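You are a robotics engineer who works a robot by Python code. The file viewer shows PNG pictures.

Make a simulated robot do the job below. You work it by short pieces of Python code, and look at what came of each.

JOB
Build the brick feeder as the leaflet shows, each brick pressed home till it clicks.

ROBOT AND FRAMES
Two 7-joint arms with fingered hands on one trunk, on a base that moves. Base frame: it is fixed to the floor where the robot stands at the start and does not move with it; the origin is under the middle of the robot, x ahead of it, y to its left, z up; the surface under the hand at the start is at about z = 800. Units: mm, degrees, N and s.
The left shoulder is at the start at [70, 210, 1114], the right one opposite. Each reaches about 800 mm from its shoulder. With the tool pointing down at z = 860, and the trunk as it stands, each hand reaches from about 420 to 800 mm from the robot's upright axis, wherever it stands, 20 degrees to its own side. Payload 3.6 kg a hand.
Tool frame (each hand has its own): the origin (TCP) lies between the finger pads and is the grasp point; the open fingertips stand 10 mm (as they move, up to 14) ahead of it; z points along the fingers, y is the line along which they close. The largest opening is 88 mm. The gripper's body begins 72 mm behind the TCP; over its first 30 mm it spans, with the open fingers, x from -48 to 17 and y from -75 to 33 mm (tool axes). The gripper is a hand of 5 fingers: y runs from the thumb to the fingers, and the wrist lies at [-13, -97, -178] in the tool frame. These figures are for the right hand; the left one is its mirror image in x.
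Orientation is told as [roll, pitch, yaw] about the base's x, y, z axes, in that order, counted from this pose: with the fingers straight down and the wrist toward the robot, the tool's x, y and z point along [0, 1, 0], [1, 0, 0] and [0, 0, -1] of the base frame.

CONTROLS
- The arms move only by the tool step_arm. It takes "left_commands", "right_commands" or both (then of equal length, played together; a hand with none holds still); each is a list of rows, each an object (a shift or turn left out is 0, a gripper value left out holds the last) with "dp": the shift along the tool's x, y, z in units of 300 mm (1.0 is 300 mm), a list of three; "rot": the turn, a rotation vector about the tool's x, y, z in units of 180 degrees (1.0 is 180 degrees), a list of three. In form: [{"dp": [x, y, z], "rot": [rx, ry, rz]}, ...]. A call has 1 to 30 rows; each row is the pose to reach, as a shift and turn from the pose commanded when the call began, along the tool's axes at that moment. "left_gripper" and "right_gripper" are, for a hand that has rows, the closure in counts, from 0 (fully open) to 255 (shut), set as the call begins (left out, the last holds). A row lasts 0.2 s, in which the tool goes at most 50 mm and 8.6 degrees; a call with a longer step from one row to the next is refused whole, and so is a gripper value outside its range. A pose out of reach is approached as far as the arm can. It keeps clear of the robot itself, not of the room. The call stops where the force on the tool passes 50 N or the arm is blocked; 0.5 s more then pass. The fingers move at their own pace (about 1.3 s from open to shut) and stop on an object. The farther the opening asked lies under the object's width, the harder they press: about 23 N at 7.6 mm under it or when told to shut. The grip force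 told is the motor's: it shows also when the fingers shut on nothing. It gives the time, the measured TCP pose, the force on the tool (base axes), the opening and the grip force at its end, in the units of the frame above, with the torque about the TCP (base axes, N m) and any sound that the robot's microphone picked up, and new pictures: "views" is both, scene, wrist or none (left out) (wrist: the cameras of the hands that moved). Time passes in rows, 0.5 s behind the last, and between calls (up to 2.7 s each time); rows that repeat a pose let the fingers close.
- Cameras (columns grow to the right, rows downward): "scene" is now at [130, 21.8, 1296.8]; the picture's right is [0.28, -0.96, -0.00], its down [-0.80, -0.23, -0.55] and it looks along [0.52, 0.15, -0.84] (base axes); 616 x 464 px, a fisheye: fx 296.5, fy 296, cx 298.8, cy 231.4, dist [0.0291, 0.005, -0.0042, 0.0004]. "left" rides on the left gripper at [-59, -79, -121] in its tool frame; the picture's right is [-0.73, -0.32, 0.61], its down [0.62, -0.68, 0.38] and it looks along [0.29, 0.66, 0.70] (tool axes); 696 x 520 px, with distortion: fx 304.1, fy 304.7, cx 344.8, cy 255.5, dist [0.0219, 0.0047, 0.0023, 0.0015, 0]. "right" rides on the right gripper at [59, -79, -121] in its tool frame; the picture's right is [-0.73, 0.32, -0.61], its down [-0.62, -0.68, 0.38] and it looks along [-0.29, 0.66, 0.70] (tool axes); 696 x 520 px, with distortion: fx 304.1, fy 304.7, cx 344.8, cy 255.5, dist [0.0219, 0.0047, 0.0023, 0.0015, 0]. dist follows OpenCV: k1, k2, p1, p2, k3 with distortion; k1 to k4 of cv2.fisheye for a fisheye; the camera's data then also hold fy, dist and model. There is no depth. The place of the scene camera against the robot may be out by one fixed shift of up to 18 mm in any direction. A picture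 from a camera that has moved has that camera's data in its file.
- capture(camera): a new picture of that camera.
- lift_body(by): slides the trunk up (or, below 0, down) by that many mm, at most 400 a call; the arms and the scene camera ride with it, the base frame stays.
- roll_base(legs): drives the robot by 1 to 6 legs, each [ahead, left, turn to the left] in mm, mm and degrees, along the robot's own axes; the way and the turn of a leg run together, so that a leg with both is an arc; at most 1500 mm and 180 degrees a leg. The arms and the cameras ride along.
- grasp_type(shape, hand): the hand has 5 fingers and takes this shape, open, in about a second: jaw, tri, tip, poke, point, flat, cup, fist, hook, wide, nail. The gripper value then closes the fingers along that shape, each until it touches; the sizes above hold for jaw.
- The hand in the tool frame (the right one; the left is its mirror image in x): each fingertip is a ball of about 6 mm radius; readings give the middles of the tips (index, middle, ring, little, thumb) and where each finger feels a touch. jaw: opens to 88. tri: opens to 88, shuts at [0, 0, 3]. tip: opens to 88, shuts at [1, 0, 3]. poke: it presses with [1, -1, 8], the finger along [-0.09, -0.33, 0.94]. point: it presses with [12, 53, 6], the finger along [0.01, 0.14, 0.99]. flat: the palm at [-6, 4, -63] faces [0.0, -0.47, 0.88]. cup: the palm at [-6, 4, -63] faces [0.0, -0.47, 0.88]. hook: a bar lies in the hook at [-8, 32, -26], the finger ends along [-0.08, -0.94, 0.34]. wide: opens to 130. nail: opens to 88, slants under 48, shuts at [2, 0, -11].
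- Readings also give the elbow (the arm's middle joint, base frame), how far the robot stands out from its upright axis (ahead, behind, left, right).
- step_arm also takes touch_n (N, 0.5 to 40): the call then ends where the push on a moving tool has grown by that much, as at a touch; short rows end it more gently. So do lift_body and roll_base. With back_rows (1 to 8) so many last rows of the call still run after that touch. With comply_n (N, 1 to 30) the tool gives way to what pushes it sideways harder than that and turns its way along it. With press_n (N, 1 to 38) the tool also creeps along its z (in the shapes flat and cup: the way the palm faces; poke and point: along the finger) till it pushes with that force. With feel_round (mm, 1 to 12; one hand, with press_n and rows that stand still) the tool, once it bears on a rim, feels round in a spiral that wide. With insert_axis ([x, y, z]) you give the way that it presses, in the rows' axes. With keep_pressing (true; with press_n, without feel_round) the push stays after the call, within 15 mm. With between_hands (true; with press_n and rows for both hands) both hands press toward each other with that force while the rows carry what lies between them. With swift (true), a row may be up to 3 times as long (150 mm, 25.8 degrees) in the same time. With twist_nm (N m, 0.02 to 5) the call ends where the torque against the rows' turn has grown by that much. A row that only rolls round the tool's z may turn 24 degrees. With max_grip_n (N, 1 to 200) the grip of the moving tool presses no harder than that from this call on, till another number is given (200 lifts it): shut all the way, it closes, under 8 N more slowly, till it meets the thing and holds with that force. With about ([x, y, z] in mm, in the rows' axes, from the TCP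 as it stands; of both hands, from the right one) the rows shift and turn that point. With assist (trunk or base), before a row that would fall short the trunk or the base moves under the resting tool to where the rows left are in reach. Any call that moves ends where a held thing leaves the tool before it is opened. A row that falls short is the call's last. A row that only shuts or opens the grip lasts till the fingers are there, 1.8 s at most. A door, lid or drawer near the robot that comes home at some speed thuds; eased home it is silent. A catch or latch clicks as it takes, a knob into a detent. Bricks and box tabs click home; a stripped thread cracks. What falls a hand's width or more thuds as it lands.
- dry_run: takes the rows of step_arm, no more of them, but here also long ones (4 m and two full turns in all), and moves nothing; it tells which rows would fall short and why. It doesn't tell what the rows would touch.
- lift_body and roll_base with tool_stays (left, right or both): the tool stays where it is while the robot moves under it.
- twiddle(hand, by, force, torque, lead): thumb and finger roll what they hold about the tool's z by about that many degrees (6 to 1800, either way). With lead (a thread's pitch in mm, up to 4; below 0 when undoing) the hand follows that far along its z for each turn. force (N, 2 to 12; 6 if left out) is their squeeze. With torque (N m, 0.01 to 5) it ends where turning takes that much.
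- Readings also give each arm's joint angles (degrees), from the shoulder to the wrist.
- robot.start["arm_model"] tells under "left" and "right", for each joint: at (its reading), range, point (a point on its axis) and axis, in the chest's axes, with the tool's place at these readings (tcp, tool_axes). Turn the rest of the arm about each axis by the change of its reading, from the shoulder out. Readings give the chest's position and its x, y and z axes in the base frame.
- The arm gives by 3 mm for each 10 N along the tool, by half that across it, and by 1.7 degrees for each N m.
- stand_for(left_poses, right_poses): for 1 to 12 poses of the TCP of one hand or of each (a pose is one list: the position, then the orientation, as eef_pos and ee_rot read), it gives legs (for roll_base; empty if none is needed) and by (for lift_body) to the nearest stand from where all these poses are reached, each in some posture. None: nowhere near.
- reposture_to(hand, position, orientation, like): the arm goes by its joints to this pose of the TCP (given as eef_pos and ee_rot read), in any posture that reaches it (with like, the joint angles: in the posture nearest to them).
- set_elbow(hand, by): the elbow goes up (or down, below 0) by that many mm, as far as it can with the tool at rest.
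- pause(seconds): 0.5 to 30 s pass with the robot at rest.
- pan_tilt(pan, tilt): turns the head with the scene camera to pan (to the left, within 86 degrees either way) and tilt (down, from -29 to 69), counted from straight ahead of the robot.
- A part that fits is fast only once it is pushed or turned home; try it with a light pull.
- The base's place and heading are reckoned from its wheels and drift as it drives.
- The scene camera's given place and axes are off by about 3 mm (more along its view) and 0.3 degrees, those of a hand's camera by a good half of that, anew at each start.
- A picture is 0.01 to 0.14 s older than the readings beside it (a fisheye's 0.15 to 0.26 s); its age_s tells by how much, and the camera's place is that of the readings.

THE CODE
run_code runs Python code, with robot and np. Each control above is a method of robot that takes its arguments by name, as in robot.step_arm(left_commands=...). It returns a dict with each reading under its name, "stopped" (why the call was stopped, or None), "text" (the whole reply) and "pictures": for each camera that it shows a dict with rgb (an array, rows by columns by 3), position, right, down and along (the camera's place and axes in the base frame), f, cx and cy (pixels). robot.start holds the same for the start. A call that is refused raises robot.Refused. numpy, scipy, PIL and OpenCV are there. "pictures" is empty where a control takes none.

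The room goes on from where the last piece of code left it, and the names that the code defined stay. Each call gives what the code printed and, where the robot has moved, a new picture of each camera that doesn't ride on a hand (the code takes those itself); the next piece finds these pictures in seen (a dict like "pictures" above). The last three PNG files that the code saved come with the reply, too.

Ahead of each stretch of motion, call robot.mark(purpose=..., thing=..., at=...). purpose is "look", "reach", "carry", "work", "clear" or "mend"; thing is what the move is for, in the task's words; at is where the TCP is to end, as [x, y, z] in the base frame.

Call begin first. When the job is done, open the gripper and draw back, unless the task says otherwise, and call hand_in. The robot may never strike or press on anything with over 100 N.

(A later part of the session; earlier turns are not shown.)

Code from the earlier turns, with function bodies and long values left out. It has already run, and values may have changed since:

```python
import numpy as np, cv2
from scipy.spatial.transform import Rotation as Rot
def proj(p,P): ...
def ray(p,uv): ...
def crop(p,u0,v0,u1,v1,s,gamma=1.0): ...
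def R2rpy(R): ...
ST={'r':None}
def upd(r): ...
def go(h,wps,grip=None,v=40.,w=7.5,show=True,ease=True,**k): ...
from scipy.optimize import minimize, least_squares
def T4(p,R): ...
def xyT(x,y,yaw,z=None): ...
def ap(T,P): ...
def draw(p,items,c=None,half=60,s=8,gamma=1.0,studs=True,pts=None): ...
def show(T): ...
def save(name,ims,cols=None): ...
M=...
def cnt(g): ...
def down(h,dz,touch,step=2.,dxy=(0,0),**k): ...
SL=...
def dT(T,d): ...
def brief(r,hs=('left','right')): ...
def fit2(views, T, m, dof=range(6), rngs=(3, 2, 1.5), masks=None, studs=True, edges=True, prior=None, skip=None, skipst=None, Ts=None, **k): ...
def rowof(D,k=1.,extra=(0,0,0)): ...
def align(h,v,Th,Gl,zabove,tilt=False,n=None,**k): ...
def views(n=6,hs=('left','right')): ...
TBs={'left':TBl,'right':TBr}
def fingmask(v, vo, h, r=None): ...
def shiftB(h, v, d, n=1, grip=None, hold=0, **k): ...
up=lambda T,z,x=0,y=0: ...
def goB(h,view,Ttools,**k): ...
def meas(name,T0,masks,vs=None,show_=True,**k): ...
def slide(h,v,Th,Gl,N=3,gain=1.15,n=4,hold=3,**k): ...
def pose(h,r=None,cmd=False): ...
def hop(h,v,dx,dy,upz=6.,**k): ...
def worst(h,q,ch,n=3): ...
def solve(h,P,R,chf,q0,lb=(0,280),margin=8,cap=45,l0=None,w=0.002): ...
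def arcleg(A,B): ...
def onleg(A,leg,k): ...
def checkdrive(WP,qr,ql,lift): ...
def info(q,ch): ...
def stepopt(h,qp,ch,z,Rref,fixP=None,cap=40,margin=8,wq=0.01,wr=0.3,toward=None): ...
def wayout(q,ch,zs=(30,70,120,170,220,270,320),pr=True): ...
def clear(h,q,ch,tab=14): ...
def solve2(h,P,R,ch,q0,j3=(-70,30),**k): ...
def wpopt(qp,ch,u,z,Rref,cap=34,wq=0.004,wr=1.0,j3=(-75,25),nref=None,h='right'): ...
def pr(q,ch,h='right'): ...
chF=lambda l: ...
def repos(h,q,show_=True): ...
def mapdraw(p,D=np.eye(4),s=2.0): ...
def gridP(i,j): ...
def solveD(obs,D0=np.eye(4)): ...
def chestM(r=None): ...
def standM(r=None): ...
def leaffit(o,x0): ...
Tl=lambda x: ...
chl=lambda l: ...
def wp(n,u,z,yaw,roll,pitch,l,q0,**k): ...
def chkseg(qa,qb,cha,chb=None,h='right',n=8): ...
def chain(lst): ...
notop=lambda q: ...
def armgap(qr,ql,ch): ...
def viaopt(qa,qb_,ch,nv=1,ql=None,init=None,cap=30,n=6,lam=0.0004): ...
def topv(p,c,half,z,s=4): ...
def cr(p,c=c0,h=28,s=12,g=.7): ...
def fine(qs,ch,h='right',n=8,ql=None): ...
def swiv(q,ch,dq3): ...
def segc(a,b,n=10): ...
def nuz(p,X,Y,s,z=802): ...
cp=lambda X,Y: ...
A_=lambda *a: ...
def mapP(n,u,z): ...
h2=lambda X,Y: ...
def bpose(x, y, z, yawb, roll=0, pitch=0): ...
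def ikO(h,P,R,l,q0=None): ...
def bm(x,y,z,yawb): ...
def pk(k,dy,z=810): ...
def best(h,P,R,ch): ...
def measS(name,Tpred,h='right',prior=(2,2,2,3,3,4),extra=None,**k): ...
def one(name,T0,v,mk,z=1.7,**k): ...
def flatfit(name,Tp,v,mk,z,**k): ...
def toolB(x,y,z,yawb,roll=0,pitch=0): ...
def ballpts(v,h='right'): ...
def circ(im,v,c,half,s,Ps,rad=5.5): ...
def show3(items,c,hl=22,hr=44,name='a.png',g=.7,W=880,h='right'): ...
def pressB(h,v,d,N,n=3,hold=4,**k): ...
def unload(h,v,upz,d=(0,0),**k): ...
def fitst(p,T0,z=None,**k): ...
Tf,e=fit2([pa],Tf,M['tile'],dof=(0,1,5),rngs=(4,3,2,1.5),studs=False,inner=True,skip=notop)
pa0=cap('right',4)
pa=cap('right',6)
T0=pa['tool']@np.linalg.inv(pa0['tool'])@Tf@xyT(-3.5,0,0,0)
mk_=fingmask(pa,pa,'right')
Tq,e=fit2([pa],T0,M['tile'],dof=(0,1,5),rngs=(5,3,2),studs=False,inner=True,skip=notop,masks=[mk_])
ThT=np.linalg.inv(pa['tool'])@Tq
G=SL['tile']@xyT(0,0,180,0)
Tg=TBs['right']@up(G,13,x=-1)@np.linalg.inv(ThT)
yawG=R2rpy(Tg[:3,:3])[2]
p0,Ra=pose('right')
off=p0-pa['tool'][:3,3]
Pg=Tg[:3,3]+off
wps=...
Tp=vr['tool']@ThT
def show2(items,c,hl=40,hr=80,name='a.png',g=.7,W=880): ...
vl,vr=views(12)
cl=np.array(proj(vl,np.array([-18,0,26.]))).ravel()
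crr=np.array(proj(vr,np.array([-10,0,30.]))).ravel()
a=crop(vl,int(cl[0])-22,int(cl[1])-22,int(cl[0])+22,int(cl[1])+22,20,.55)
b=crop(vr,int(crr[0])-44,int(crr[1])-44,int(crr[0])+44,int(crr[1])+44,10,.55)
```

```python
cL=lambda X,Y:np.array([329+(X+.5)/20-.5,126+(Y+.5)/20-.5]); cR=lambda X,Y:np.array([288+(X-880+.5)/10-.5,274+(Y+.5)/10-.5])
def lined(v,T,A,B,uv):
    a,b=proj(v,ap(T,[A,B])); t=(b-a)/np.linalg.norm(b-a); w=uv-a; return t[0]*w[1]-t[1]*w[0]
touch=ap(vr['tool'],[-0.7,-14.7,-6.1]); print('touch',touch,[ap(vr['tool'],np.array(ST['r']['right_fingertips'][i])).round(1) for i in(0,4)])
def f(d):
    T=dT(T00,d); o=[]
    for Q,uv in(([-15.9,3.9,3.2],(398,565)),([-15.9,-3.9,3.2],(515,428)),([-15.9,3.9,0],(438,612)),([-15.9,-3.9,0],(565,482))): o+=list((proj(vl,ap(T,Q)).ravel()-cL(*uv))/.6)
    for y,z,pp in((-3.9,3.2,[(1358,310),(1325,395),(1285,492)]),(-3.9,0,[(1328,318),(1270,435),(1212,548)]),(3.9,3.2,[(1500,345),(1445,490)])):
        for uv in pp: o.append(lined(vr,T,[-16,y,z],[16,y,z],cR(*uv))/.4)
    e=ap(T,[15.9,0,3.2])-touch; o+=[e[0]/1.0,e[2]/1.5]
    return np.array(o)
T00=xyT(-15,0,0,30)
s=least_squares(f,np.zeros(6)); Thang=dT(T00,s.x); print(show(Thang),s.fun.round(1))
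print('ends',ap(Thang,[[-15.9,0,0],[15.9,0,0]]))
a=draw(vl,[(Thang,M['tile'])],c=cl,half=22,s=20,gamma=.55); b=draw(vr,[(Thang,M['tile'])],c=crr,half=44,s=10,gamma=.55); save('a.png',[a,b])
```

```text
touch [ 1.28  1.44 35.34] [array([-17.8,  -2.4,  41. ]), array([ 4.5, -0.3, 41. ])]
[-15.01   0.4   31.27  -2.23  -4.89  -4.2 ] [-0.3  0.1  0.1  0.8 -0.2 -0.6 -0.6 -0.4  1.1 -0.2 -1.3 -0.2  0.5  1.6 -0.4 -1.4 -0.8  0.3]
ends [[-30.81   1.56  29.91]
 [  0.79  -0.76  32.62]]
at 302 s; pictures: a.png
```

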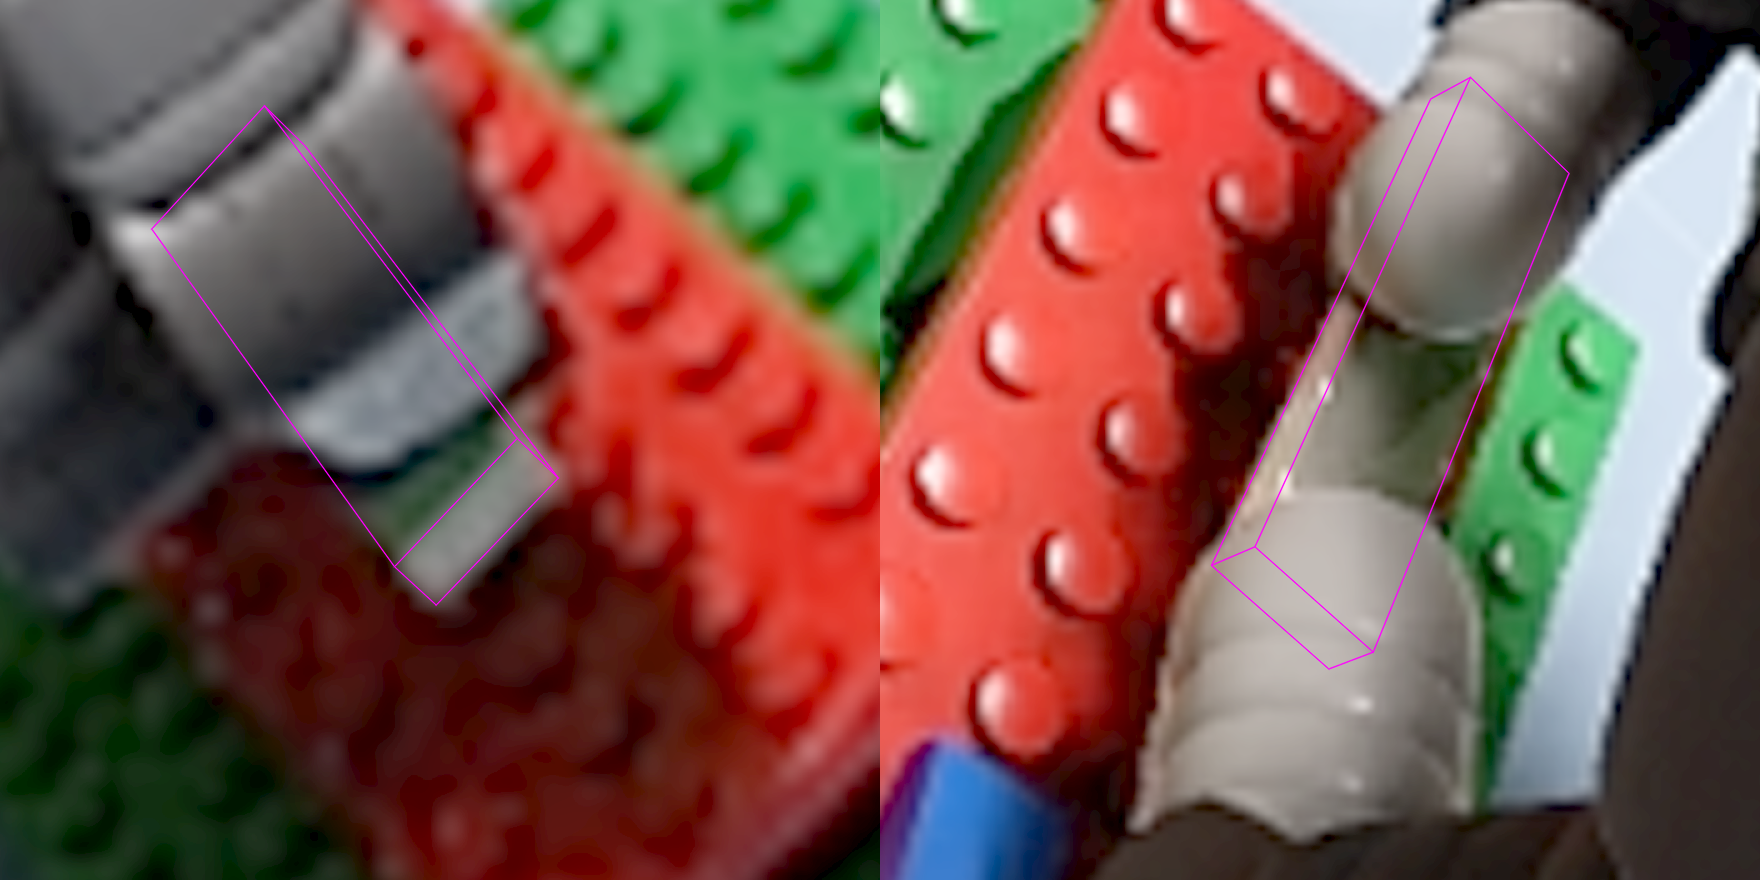

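```python
def inTool(p,uv,x):
    Ti=np.linalg.inv(p['tool']); o=ap(Ti,p['position']); d=Ti[:3,:3]@np.ravel(ray(p,np.array(uv,float))); return o+d*(x-o[0])/d[0]
print('disc',inTool(pa0,(307.0,385.3),8.5), 'disc rim',inTool(pa0,(250+285/6,250+860/6),8.5),inTool(pa0,(250+330/6,250+740/6),8.5))
c=proj(vr,np.array([-10,0,22.])).ravel()
for XY in((1280,640),(1238,690),(1255,605),(1275,712)):
    uv=(int(c[0]-110)+(XY[0]-880)/4,int(c[1]-110)+XY[1]/4); P=inTool(vr,uv,8.); print(P.round(1),ap(vr['tool'],P).round(1))
```

```text
disc [  8.5  -43.15 -18.79] disc rim [  8.5  -45.7  -14.15] [  8.5  -37.94 -13.25]
[  8.  -37.8 -18.1] [24.3 -7.5 47.2]
[  8.  -42.1 -14. ] [28.7 -7.6 43.1]
[  8.  -33.   -9.9] [19.5 -7.5 39. ]
[  8.  -44.9 -22.6] [31.5 -7.6 51.7]
at 302 s; pictures: none, as the robot has not moved
```

```python
Gt=SL['tile']@xyT(-1.3,0,0,0)
ThH=np.linalg.inv(vr['tool'])@Thang
r=align('right',vr,Thang,Gt,6.0,n=3)
vl,vr=views(8); Tp=vr['tool']@ThH; print(show(np.linalg.inv(SL['tile'])@Tp))
c=[-18,-4,22.]
show2([(Tp,M['tile'])],c,hl=22,hr=55,g=.55)
```

```text
move [ 4.25 -5.75  9.23 -0.01  0.02 -4.29]
t=302.7 stopped=None
 right pos [341.7, -150.7, 818.4] rot [0.3, -0.1, 124.9] F [0.5, -0.6, 0.0] M [0.02, -0.02, 0.06] gap 0.0 grip 4.8 q [30, 31, -53, 78, 80, -64, -77]
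   tips [[3.7, -1.6, -11.7], [-6.8, -2.6, -47.9], [2.5, -11.0, -11.8]]
  > right_touch: [-, -, -, -, [0.8, -7.0, -7.9]]
  > stops so far: 1
base left [ 350.33 -153.91  800.58    0.11   -0.15  -58.3 ] (0.13, 505)
base right [ 346.12 -155.37  798.4    -0.1    -0.12  -58.37] (0.12, 374)
[-0.8  -0.29  5.42 -2.38 -4.87 -0.24]
at 303 s; pictures: scene, a.png
```

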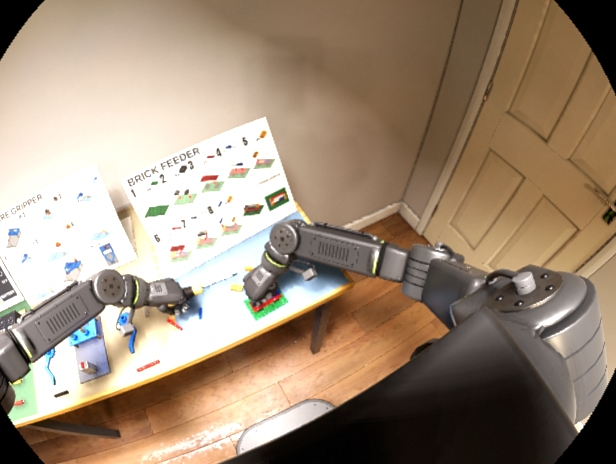

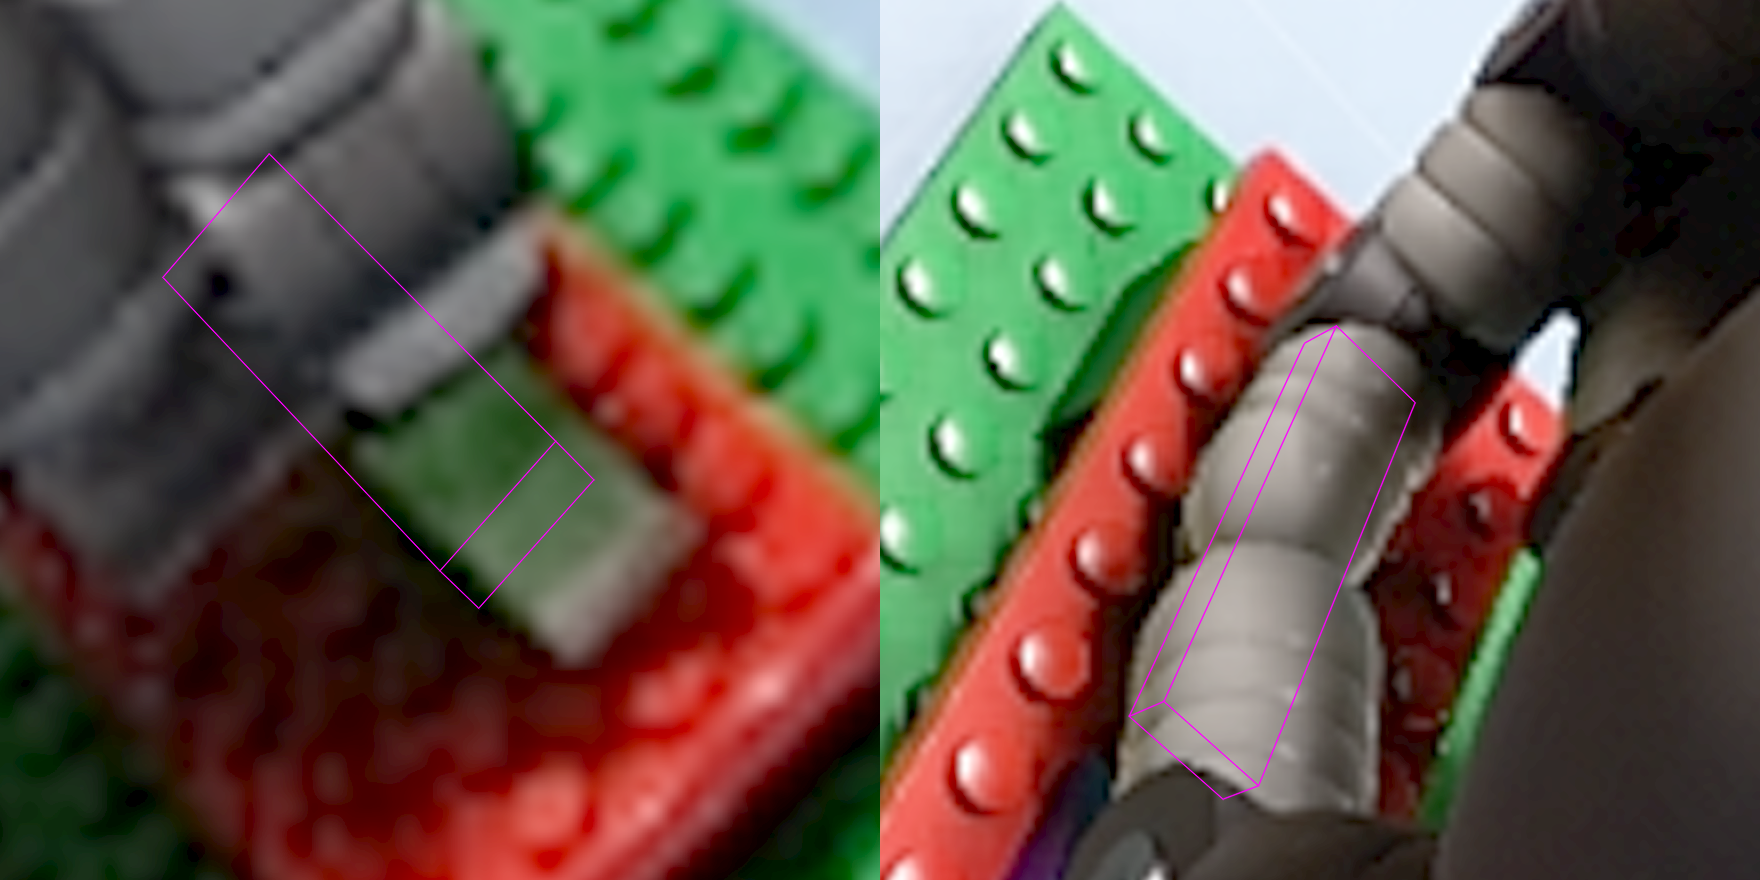

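```python
c0=proj(vl,np.array([-18,-4,22.])).ravel(); o0=np.array([int(c0[0]-22),int(c0[1]-22)])
cL=lambda X,Y:o0+np.array([(X+.5)/20-.5,(Y+.5)/20-.5])
touch=ap(vr['tool'],[0.8,-7.0,-7.9]); print('touch',touch,[ap(vr['tool'],np.array(ST['r']['right_fingertips'][i])).round(1) for i in(0,4)])
def f(d):
    T=dT(T00,d); o=[]
    for Q,uv in(([-15.9,3.9,3.2],(530,615)),([-15.9,-3.9,3.2],(660,480)),([-15.9,3.9,0],(575,668)),([-15.9,-3.9,0],(705,525))): o+=list((proj(vl,ap(T,Q)).ravel()-cL(*uv))/.6)
    for y,z,pp in((3.9,3.2,[(350,450),(440,535)]),(-3.9,3.2,[(530,350),(600,420)])):
        for uv in pp: o.append(lined(vl,T,[-16,y,z],[16,y,z],cL(*uv))/.6)
    e=ap(T,[15.9,0,3.2])-touch; o+=[e[0]/1.0,e[2]/1.,e[1]/2.5,d[3]/5]
    return np.array(o)
T00=xyT(-16,-4,0,22)
s=least_squares(f,np.zeros(6)); Thang=dT(T00,s.x); print(show(Thang),s.fun.round(1))
print('ends',ap(Thang,[[-15.9,0,0],[15.9,0,0]]))
show2([(Thang,M['tile'])],[-18,-4,22.],hl=22,hr=55,g=.55)
```

```text
touch [-0.21 -4.07 27.33] [array([-5.4, -7.3, 31.2]), array([ 3.9, -5.5, 31.2])]
[-15.74  -5.39  21.48  -0.19  -9.04   2.05] [ 1.   0.1  0.   0.5  0.  -1.2 -0.9  0.  -0.7 -0.8  1.2  0.8 -0.3 -0.2 -0.3 -0. ]
ends [[-31.43  -5.95  18.98]
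 [ -0.04  -4.83  23.98]]
at 303 s; pictures: a.png
```

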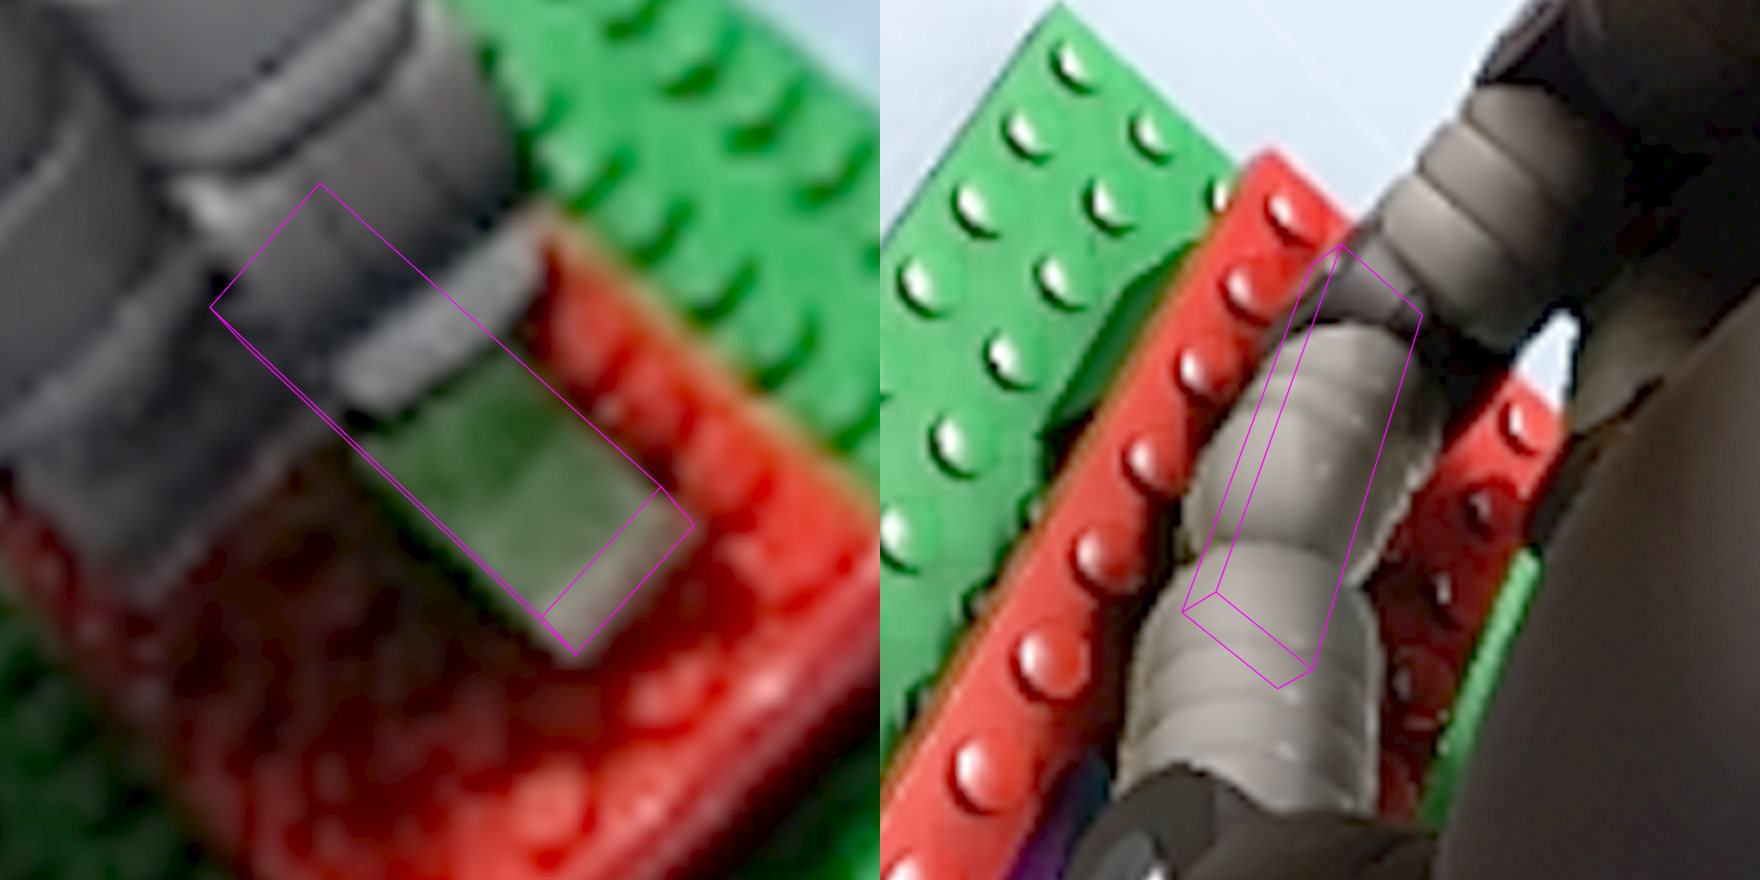

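```python
ThH=np.linalg.inv(vr['tool'])@Thang
Gt=SL['tile']@xyT(-2.5,0,0,0)
r=align('right',vr,Thang,Gt,Thang[2,3]-16+0.3,n=2)
r=down('right',6,2.0,step=0.8)
vl,vr=views(8); Tp=vr['tool']@ThH; print(show(np.linalg.inv(SL['tile'])@Tp),ap(Tp,[[-15.9,0,0],[15.9,0,0]]))
show2([(Tp,M['tile']),(SL['tile'],M['tile'])],[-18,-4,22.],hl=22,hr=55,g=.55)
```

```text
move [-0.77 -5.34 -0.33 -0.   -0.01  2.03]
t=303.5 stopped=None
 right pos [345.8, -153.1, 819.5] rot [0.1, -0.2, 123.3] F [-0.1, 0.4, 0.0] M [0.02, 0.03, 0.02] gap 0.0 grip 4.8 q [29, 31, -53, 78, 80, -64, -76]
   tips [[4.1, -0.8, -12.3], [-6.8, -2.6, -47.9], [1.8, -9.7, -12.6]]
  > stops so far: 1
t=305.1 stopped=stopped in row 5 (right hand): the force on the tool changed by as much as was asked; the commanded pose now lies on the row's line, as far along as the tool got
 right pos [345.9, -151.8, 818.2] rot [0.1, -0.1, 123.3] F [0.4, -0.2, 0.5] M [-0.01, 0.0, 0.01] gap 0.0 grip 5.2 q [29, 31, -53, 78, 80, -64, -76]
   tips [[4.1, -0.8, -12.3], [-6.8, -2.6, -47.9], [1.8, -9.7, -12.6]]
  > right_touch: [-, -, -, -, [0.9, -29.1, -10.1]]
  > stops so far: 1
base left [ 350.47 -154.29  800.4     0.08   -0.17  -58.31] (0.12, 512)
base right [ 344.37 -155.15  798.22   -0.16   -0.16  -58.35] (0.12, 380)
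[-3.34  1.17  4.47 -0.11 -9.07  0.33] [[-27.04  -2.92  17.96]
 [  4.36  -2.74  22.98]]
at 305 s; pictures: scene, a.png
```

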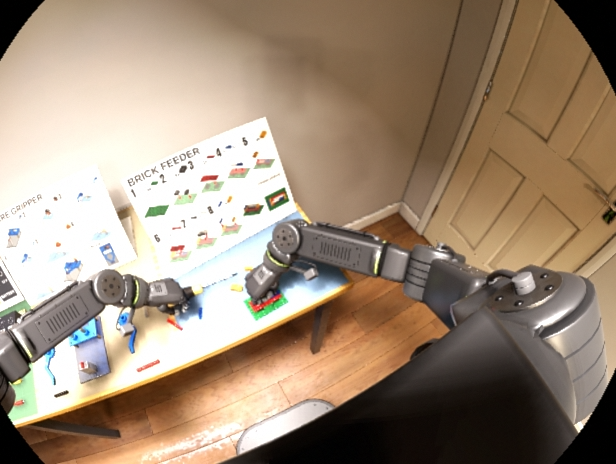

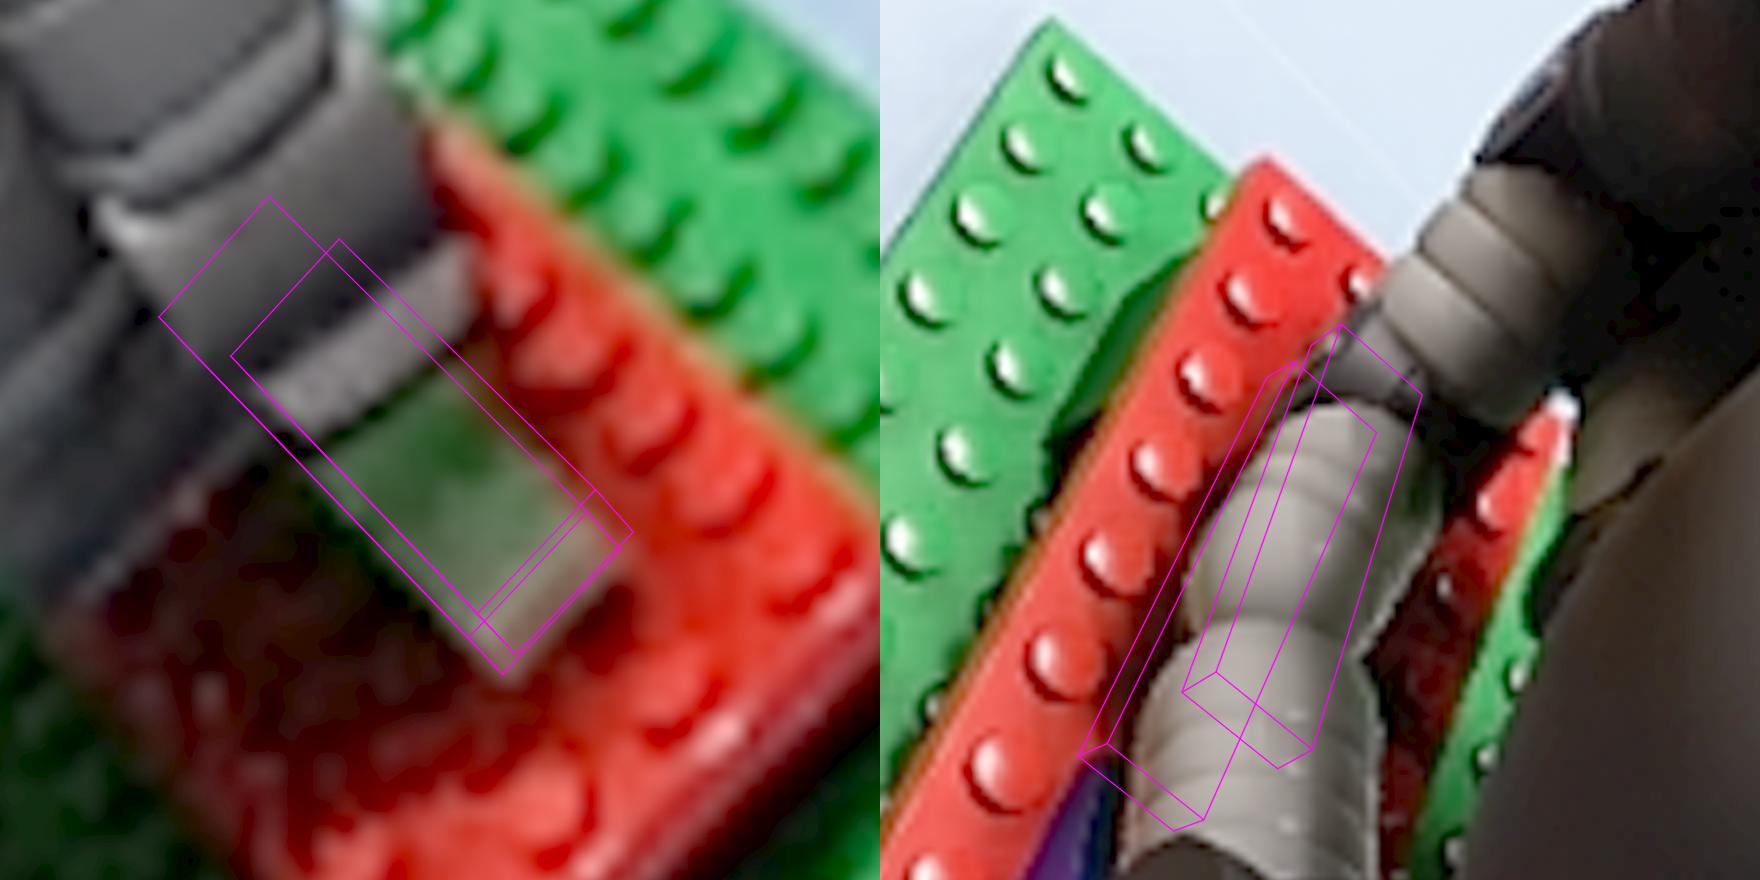

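```python
r=shiftB('right',vr,(0,-1.3,0.4),n=1)
r=upd(robot.step_arm(right_commands=[{'dp':[0,0,0]}]*2,right_gripper=cnt(12))); brief(r,('right',))
vl,vr=views(8); Tp=vr['tool']@ThH; print(show(np.linalg.inv(SL['tile'])@Tp))
show2([(SL['tile'],M['tile'])],[-14,-4,20.],hl=22,hr=55,g=.55)
```

```text
t=305.8 stopped=None
 right pos [345.9, -154.5, 819.2] rot [0.1, -0.2, 123.3] F [-0.2, 0.1, -0.6] M [0.03, -0.03, -0.02] gap 0.0 grip 5.4 q [29, 32, -53, 78, 80, -64, -76]
   tips [[4.1, -0.8, -12.3], [-6.8, -2.6, -47.9], [1.8, -9.7, -12.6]]
  > stops so far: 1
t=307.2 stopped=None
 right pos [345.8, -154.2, 819.2] rot [0.1, -0.2, 123.3] F [-0.6, 0.8, 1.0] M [0.02, -0.03, 0.0] gap 12.6 grip 0.0 q [29, 31, -53, 78, 80, -64, -76]
   tips [[2.3, 12.5, -10.5], [-7.1, -3.7, -39.9], [1.9, -14.9, -11.7]]
  > right_mean force: [0.14, 0.17, 0.13]
  > right_touch: [-, -, -, -, [0.1, -12.9, -6.6]]
  > stops so far: 1
base left [ 349.49 -155.52  800.28    0.09   -0.17  -58.77] (0.13, 498)
base right [ 345.44 -157.4   799.36   -0.12   -0.1   -58.85] (0.11, 380)
[-3.57  0.63  4.72 -0.18 -9.11  0.75]
at 307 s; pictures: scene, a.png
```

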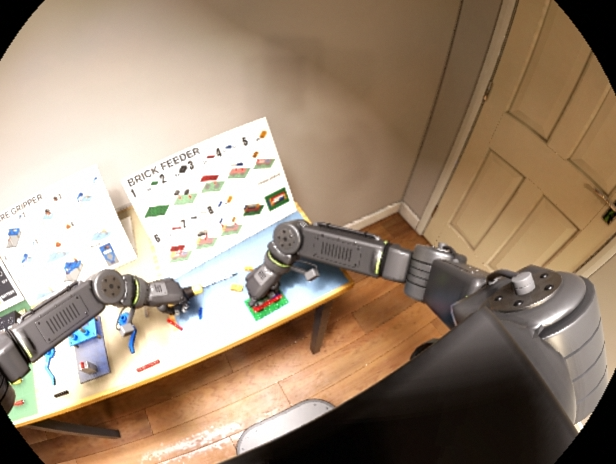

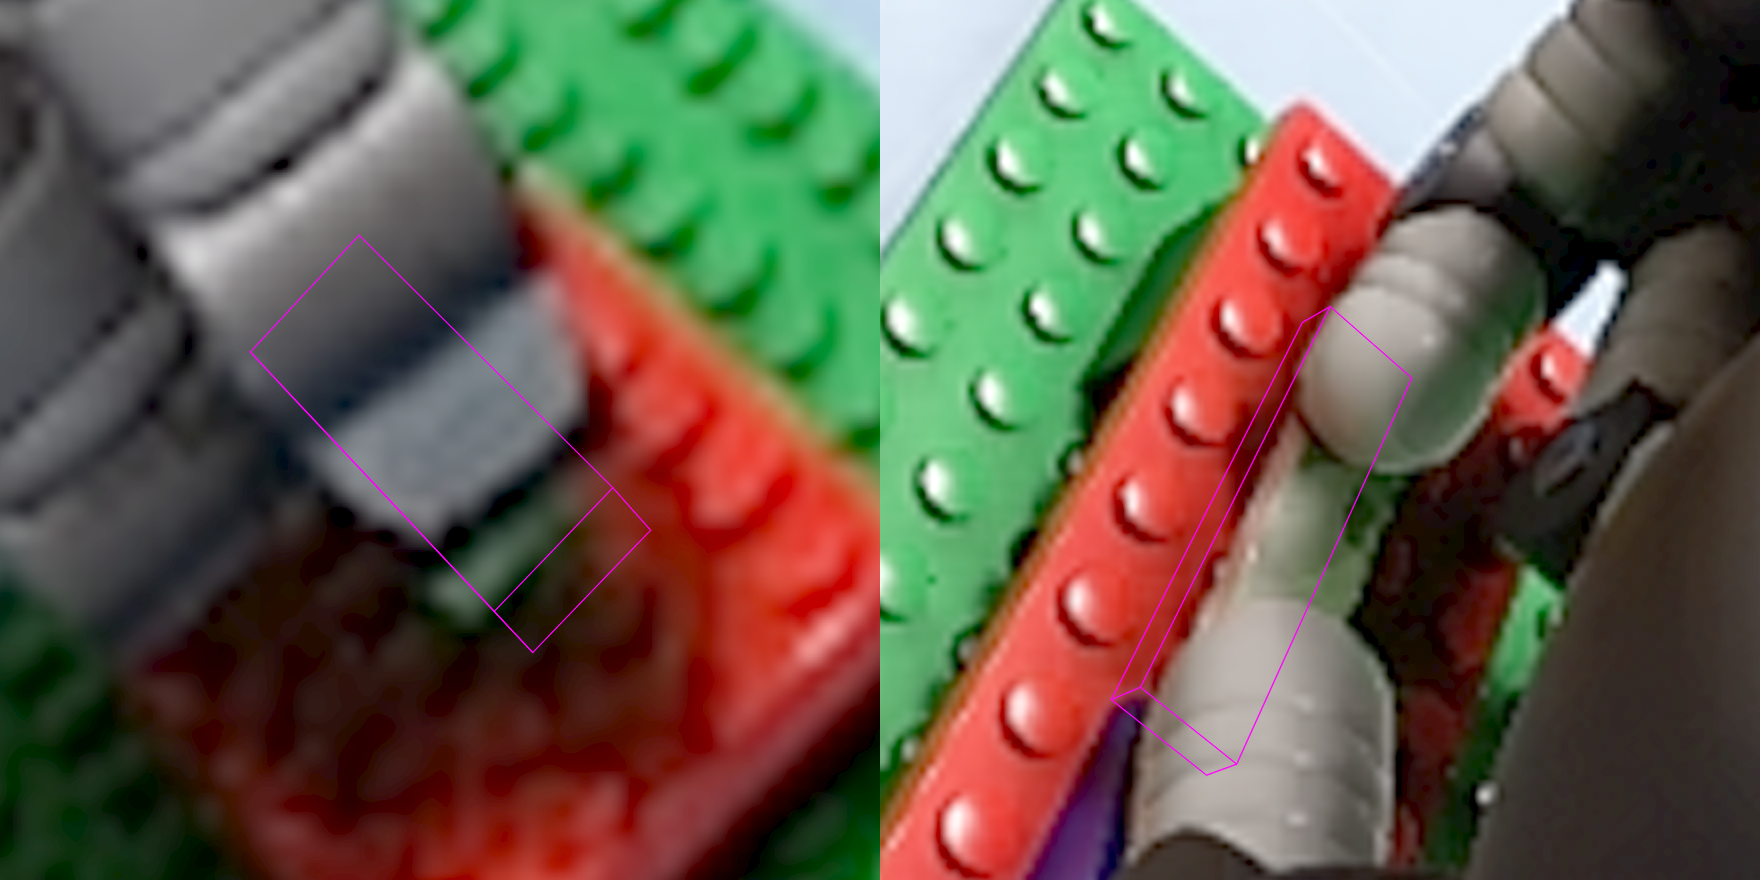

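```python
c0=proj(vl,np.array([-14,-4,20.])).ravel(); o0=np.array([int(c0[0]-22),int(c0[1]-22)]); c1=proj(vr,np.array([-14,-4,20.])).ravel(); o1=np.array([int(c1[0]-55),int(c1[1]-55)])
cL=lambda X,Y:o0+np.array([(X+.5)/20-.5,(Y+.5)/20-.5]); cR=lambda X,Y:o1+np.array([(X-880+.5)/8-.5,(Y+.5)/8-.5])
touch=ap(vr['tool'],[0.1,-12.9,-6.6]); print('touch',touch,[ap(vr['tool'],np.array(ST['r']['right_fingertips'][i])).round(1) for i in(0,4)])
def f(d):
    T=dT(T00,d); o=[]
    for Q,uv in(([-15.9,3.9,3.2],(425,580)),([-15.9,3.9,0],(462,630))): o+=list((proj(vl,ap(T,Q)).ravel()-cL(*uv))/1.)
    for y,z,pp in((-3.9,0,[(1285,435),(1230,540),(1175,655)]),(3.9,3.2,[(1398,485),(1352,615)]),(-3.9,3.2,[(1305,460),(1243,580)])):
        for uv in pp: o.append(lined(vr,T,[-16,y,z],[16,y,z],cR(*uv))/.6)
    e=ap(T,[15.9,0,3.2])-touch; o+=[e[0]/1.0,e[2]/1.,d[3]/8]
    return np.array(o)
T00=xyT(-7,-3,0,21)
s=least_squares(f,np.zeros(6)); Thang=dT(T00,s.x); print(show(Thang),s.fun.round(1))
print('ends',ap(Thang,[[-15.9,0,0],[15.9,0,0]]))
show2([(Thang,M['tile'])],[-14,-4,20.],hl=22,hr=55,g=.45)
```

```text
touch [ 9.84 -1.49 25.27] [array([-15.4,  -4.6,  29.3]), array([11.9, -3.2, 30.4])]
[-5.5  -3.49 20.33 -6.4  -6.78 -2.89] [-0.   0.5  0.2 -0.4 -0.1  0.6  0.3  0.9 -0.9 -0.8  0.   0.1  0.1 -0.8]
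ends [[-21.27  -2.69  18.45]
 [ 10.26  -4.29  22.2 ]]
at 307 s; pictures: a.png
```

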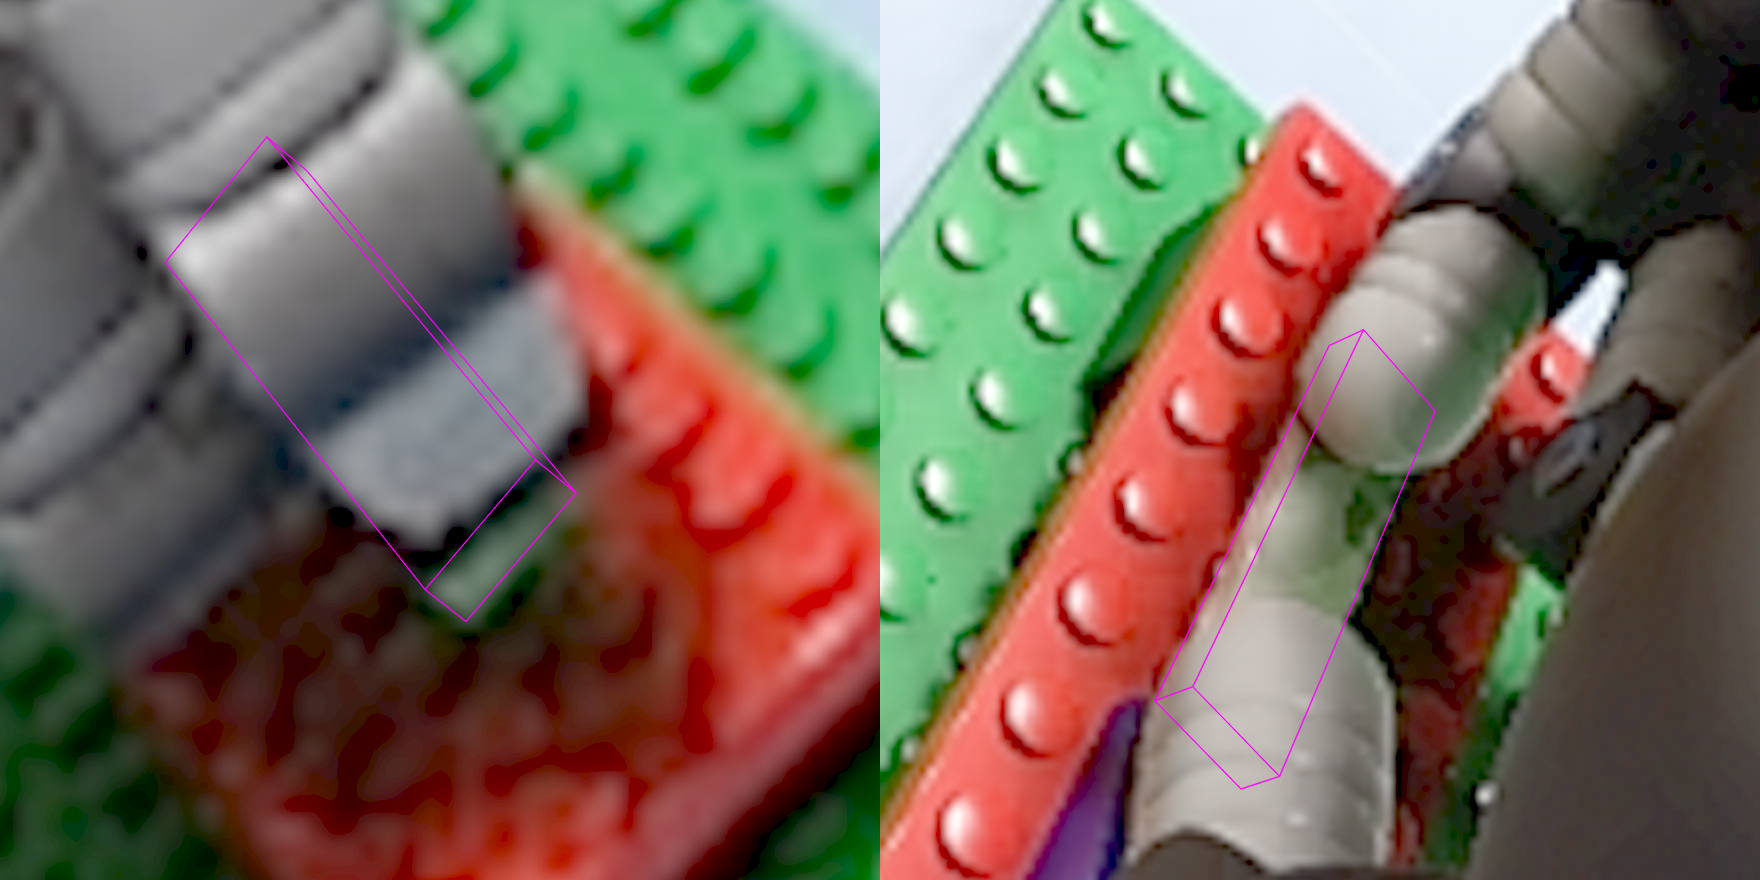

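```python
def rowsB(v,Ts):
    o=[]
    for T in Ts:
        Dl=np.linalg.inv(v['tool'])@T; o.append({'dp':[float(x)/300 for x in Dl[:3,3]],'rot':[float(x)/np.pi for x in Rot.from_matrix(Dl[:3,:3]).as_rotvec()]})
    return o
def rotab(P,rv): 
    R=Rot.from_rotvec(np.radians(rv)).as_matrix(); return T4(np.array(P)-R@np.array(P),R)
C1=T4([-3.8,-0.5,0],np.eye(3))@rotab(Thang[:3,3],[0,0,2.9]); T1=C1@vr['tool']
piv=ap(C1,ap(Thang,[15.9,0,0]))
Ts_=[T4([-2,0,0],np.eye(3))@vr['tool'],T1]+[rotab(piv,[0,-a,0])@T1 for a in (1.5,3,4.5,6,7.5,9,10.5)]
print([ap(T,[2.3,12.5,-3.5]).round(1) for T in Ts_[1::3]])
r=upd(robot.step_arm(right_commands=rowsB(vr,Ts_),touch_n=2.0)); brief(r,('right',))
vl,vr=views(8); print(show(vr['tool']))
show2([(SL['tile'],M['tile'])],[-14,-4,20.],hl=22,hr=55,g=.45)
```

```text
[array([-19.2,  -5.6,  22.3]), array([-19.1,  -5.6,  20.3]), array([-18.9,  -5.6,  18.3])]
t=309.4 stopped=stopped in row 9 (right hand): the force on the tool changed by as much as was asked; the commanded pose now lies on the row's line, as far along as the tool got
 right pos [343.3, -152.4, 817.4] rot [0.3, 6.5, 126.0] F [0.5, -0.4, 0.9] M [0.04, -0.02, 0.0] gap 12.7 grip 0.1 q [31, 30, -56, 80, 73, -66, -70]
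   tips [[1.7, 11.4, -11.1], [-7.1, -3.7, -39.9], [0.9, -12.2, -11.1]]
  > right_touch: [[4.4, 8.6, -5.0], -, -, -, [2.2, -9.0, -4.8]]
  > stops so far: 1
base left [ 347.33 -153.07  800.33    0.11   -0.19  -58.52] (0.13, 456)
base right [ 341.44 -153.5   799.36   -0.06   -0.17  -58.5 ] (0.15, 360)
[  -3.21   -1.81   18.65 -173.73   -0.06  -85.46]
at 309 s; pictures: scene, a.png
```

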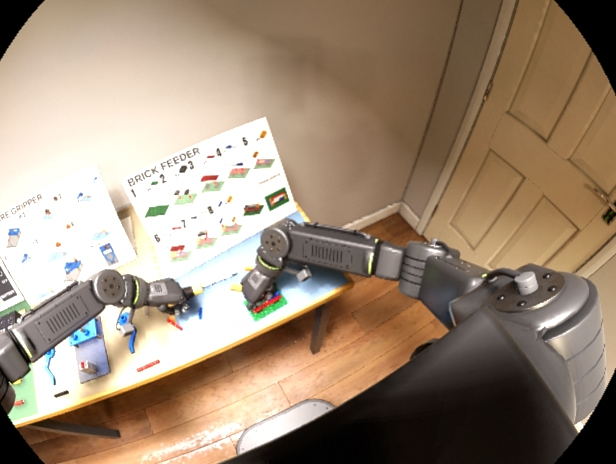

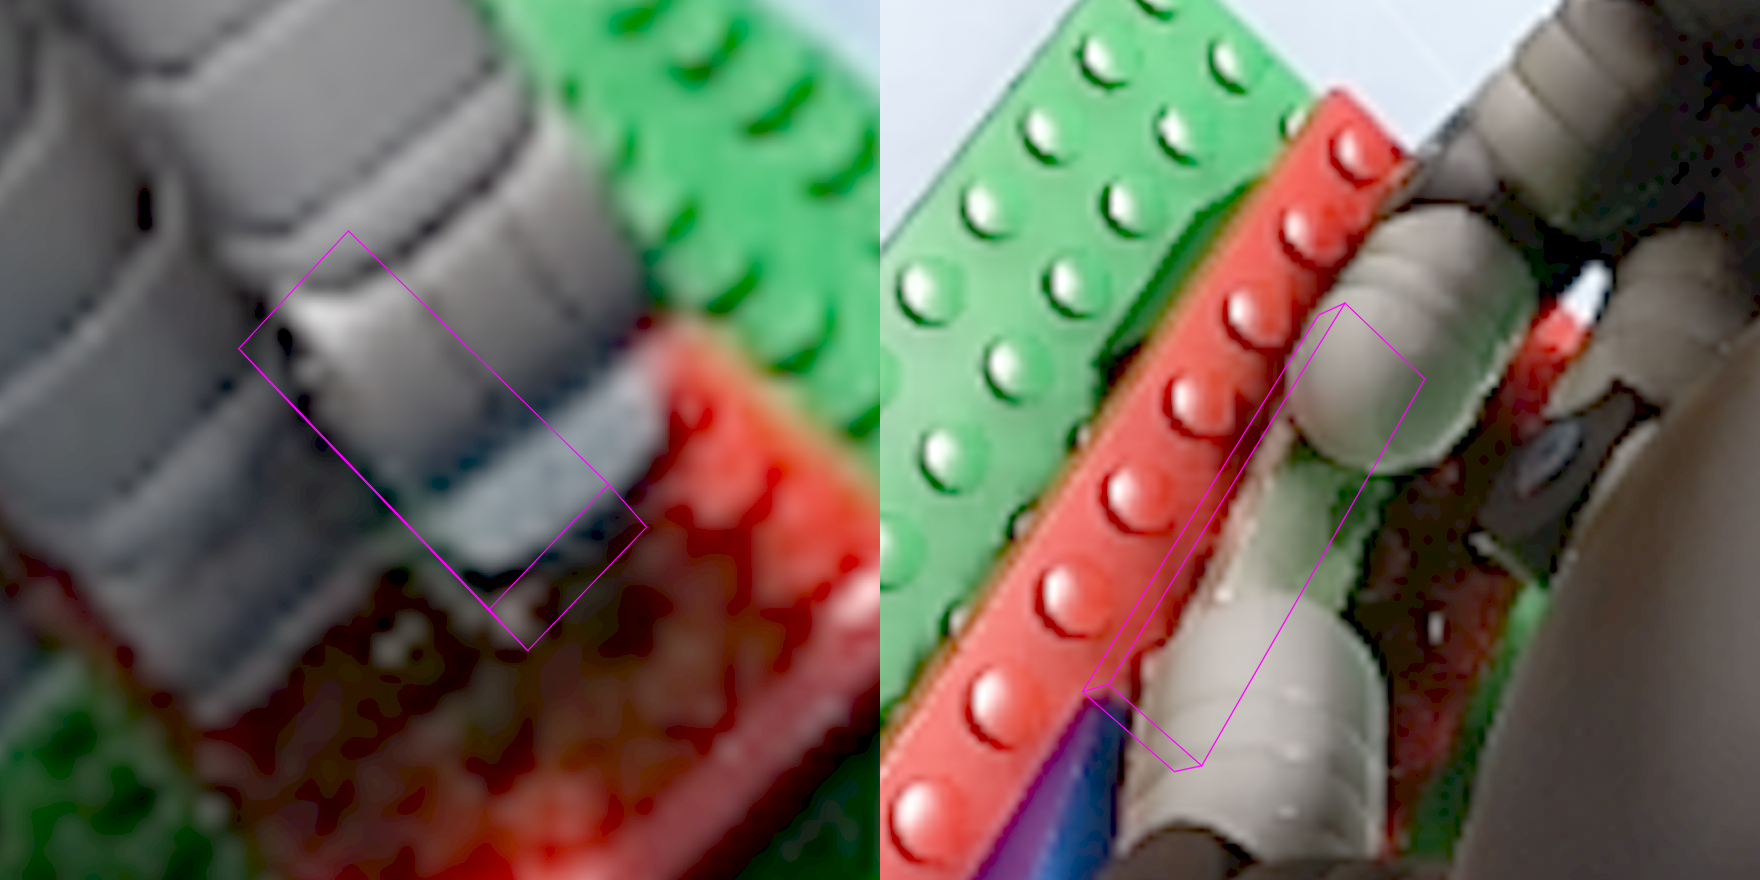

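```python
ax=vr['tool'][:3,:3].T@np.array([0,0,-1.])
r=upd(robot.step_arm(right_commands=[{'dp':[0,0,0]}]*4,right_gripper=cnt(22),press_n=2.5,insert_axis=[float(x) for x in ax])); brief(r,('right',))
vl,vr=views(8); print(show(vr['tool']))
show2([(SL['tile'],M['tile'])],[-14,-4,20.],hl=22,hr=55,g=.45)
```

```text
t=311.1 stopped=None
 right pos [342.9, -152.1, 816.4] rot [0.3, 6.5, 126.0] F [0.9, 0.0, 0.4] M [0.0, 0.02, -0.01] gap 26.1 grip 5.3 q [31, 30, -56, 79, 73, -66, -71]
   tips [[1.2, 20.3, -10.0], [-7.3, -2.8, -46.6], [2.3, -19.5, -11.0]]
  > right_mean force: [-0.3, 0.11, 0.99]
  > right_touch: [[-1.2, 15.9, -5.2], -, -, -, [3.0, -15.1, -4.6]]
  > stops so far: 1
base left [ 351.74 -156.24  800.47    0.1    -0.13  -58.72] (0.13, 458)
base right [ 346.78 -157.26  799.21   -0.11   -0.19  -58.77] (0.16, 364)
[  -8.12   -3.25   17.3  -173.66   -0.03  -85.26]
at 311 s; pictures: scene, a.png
```

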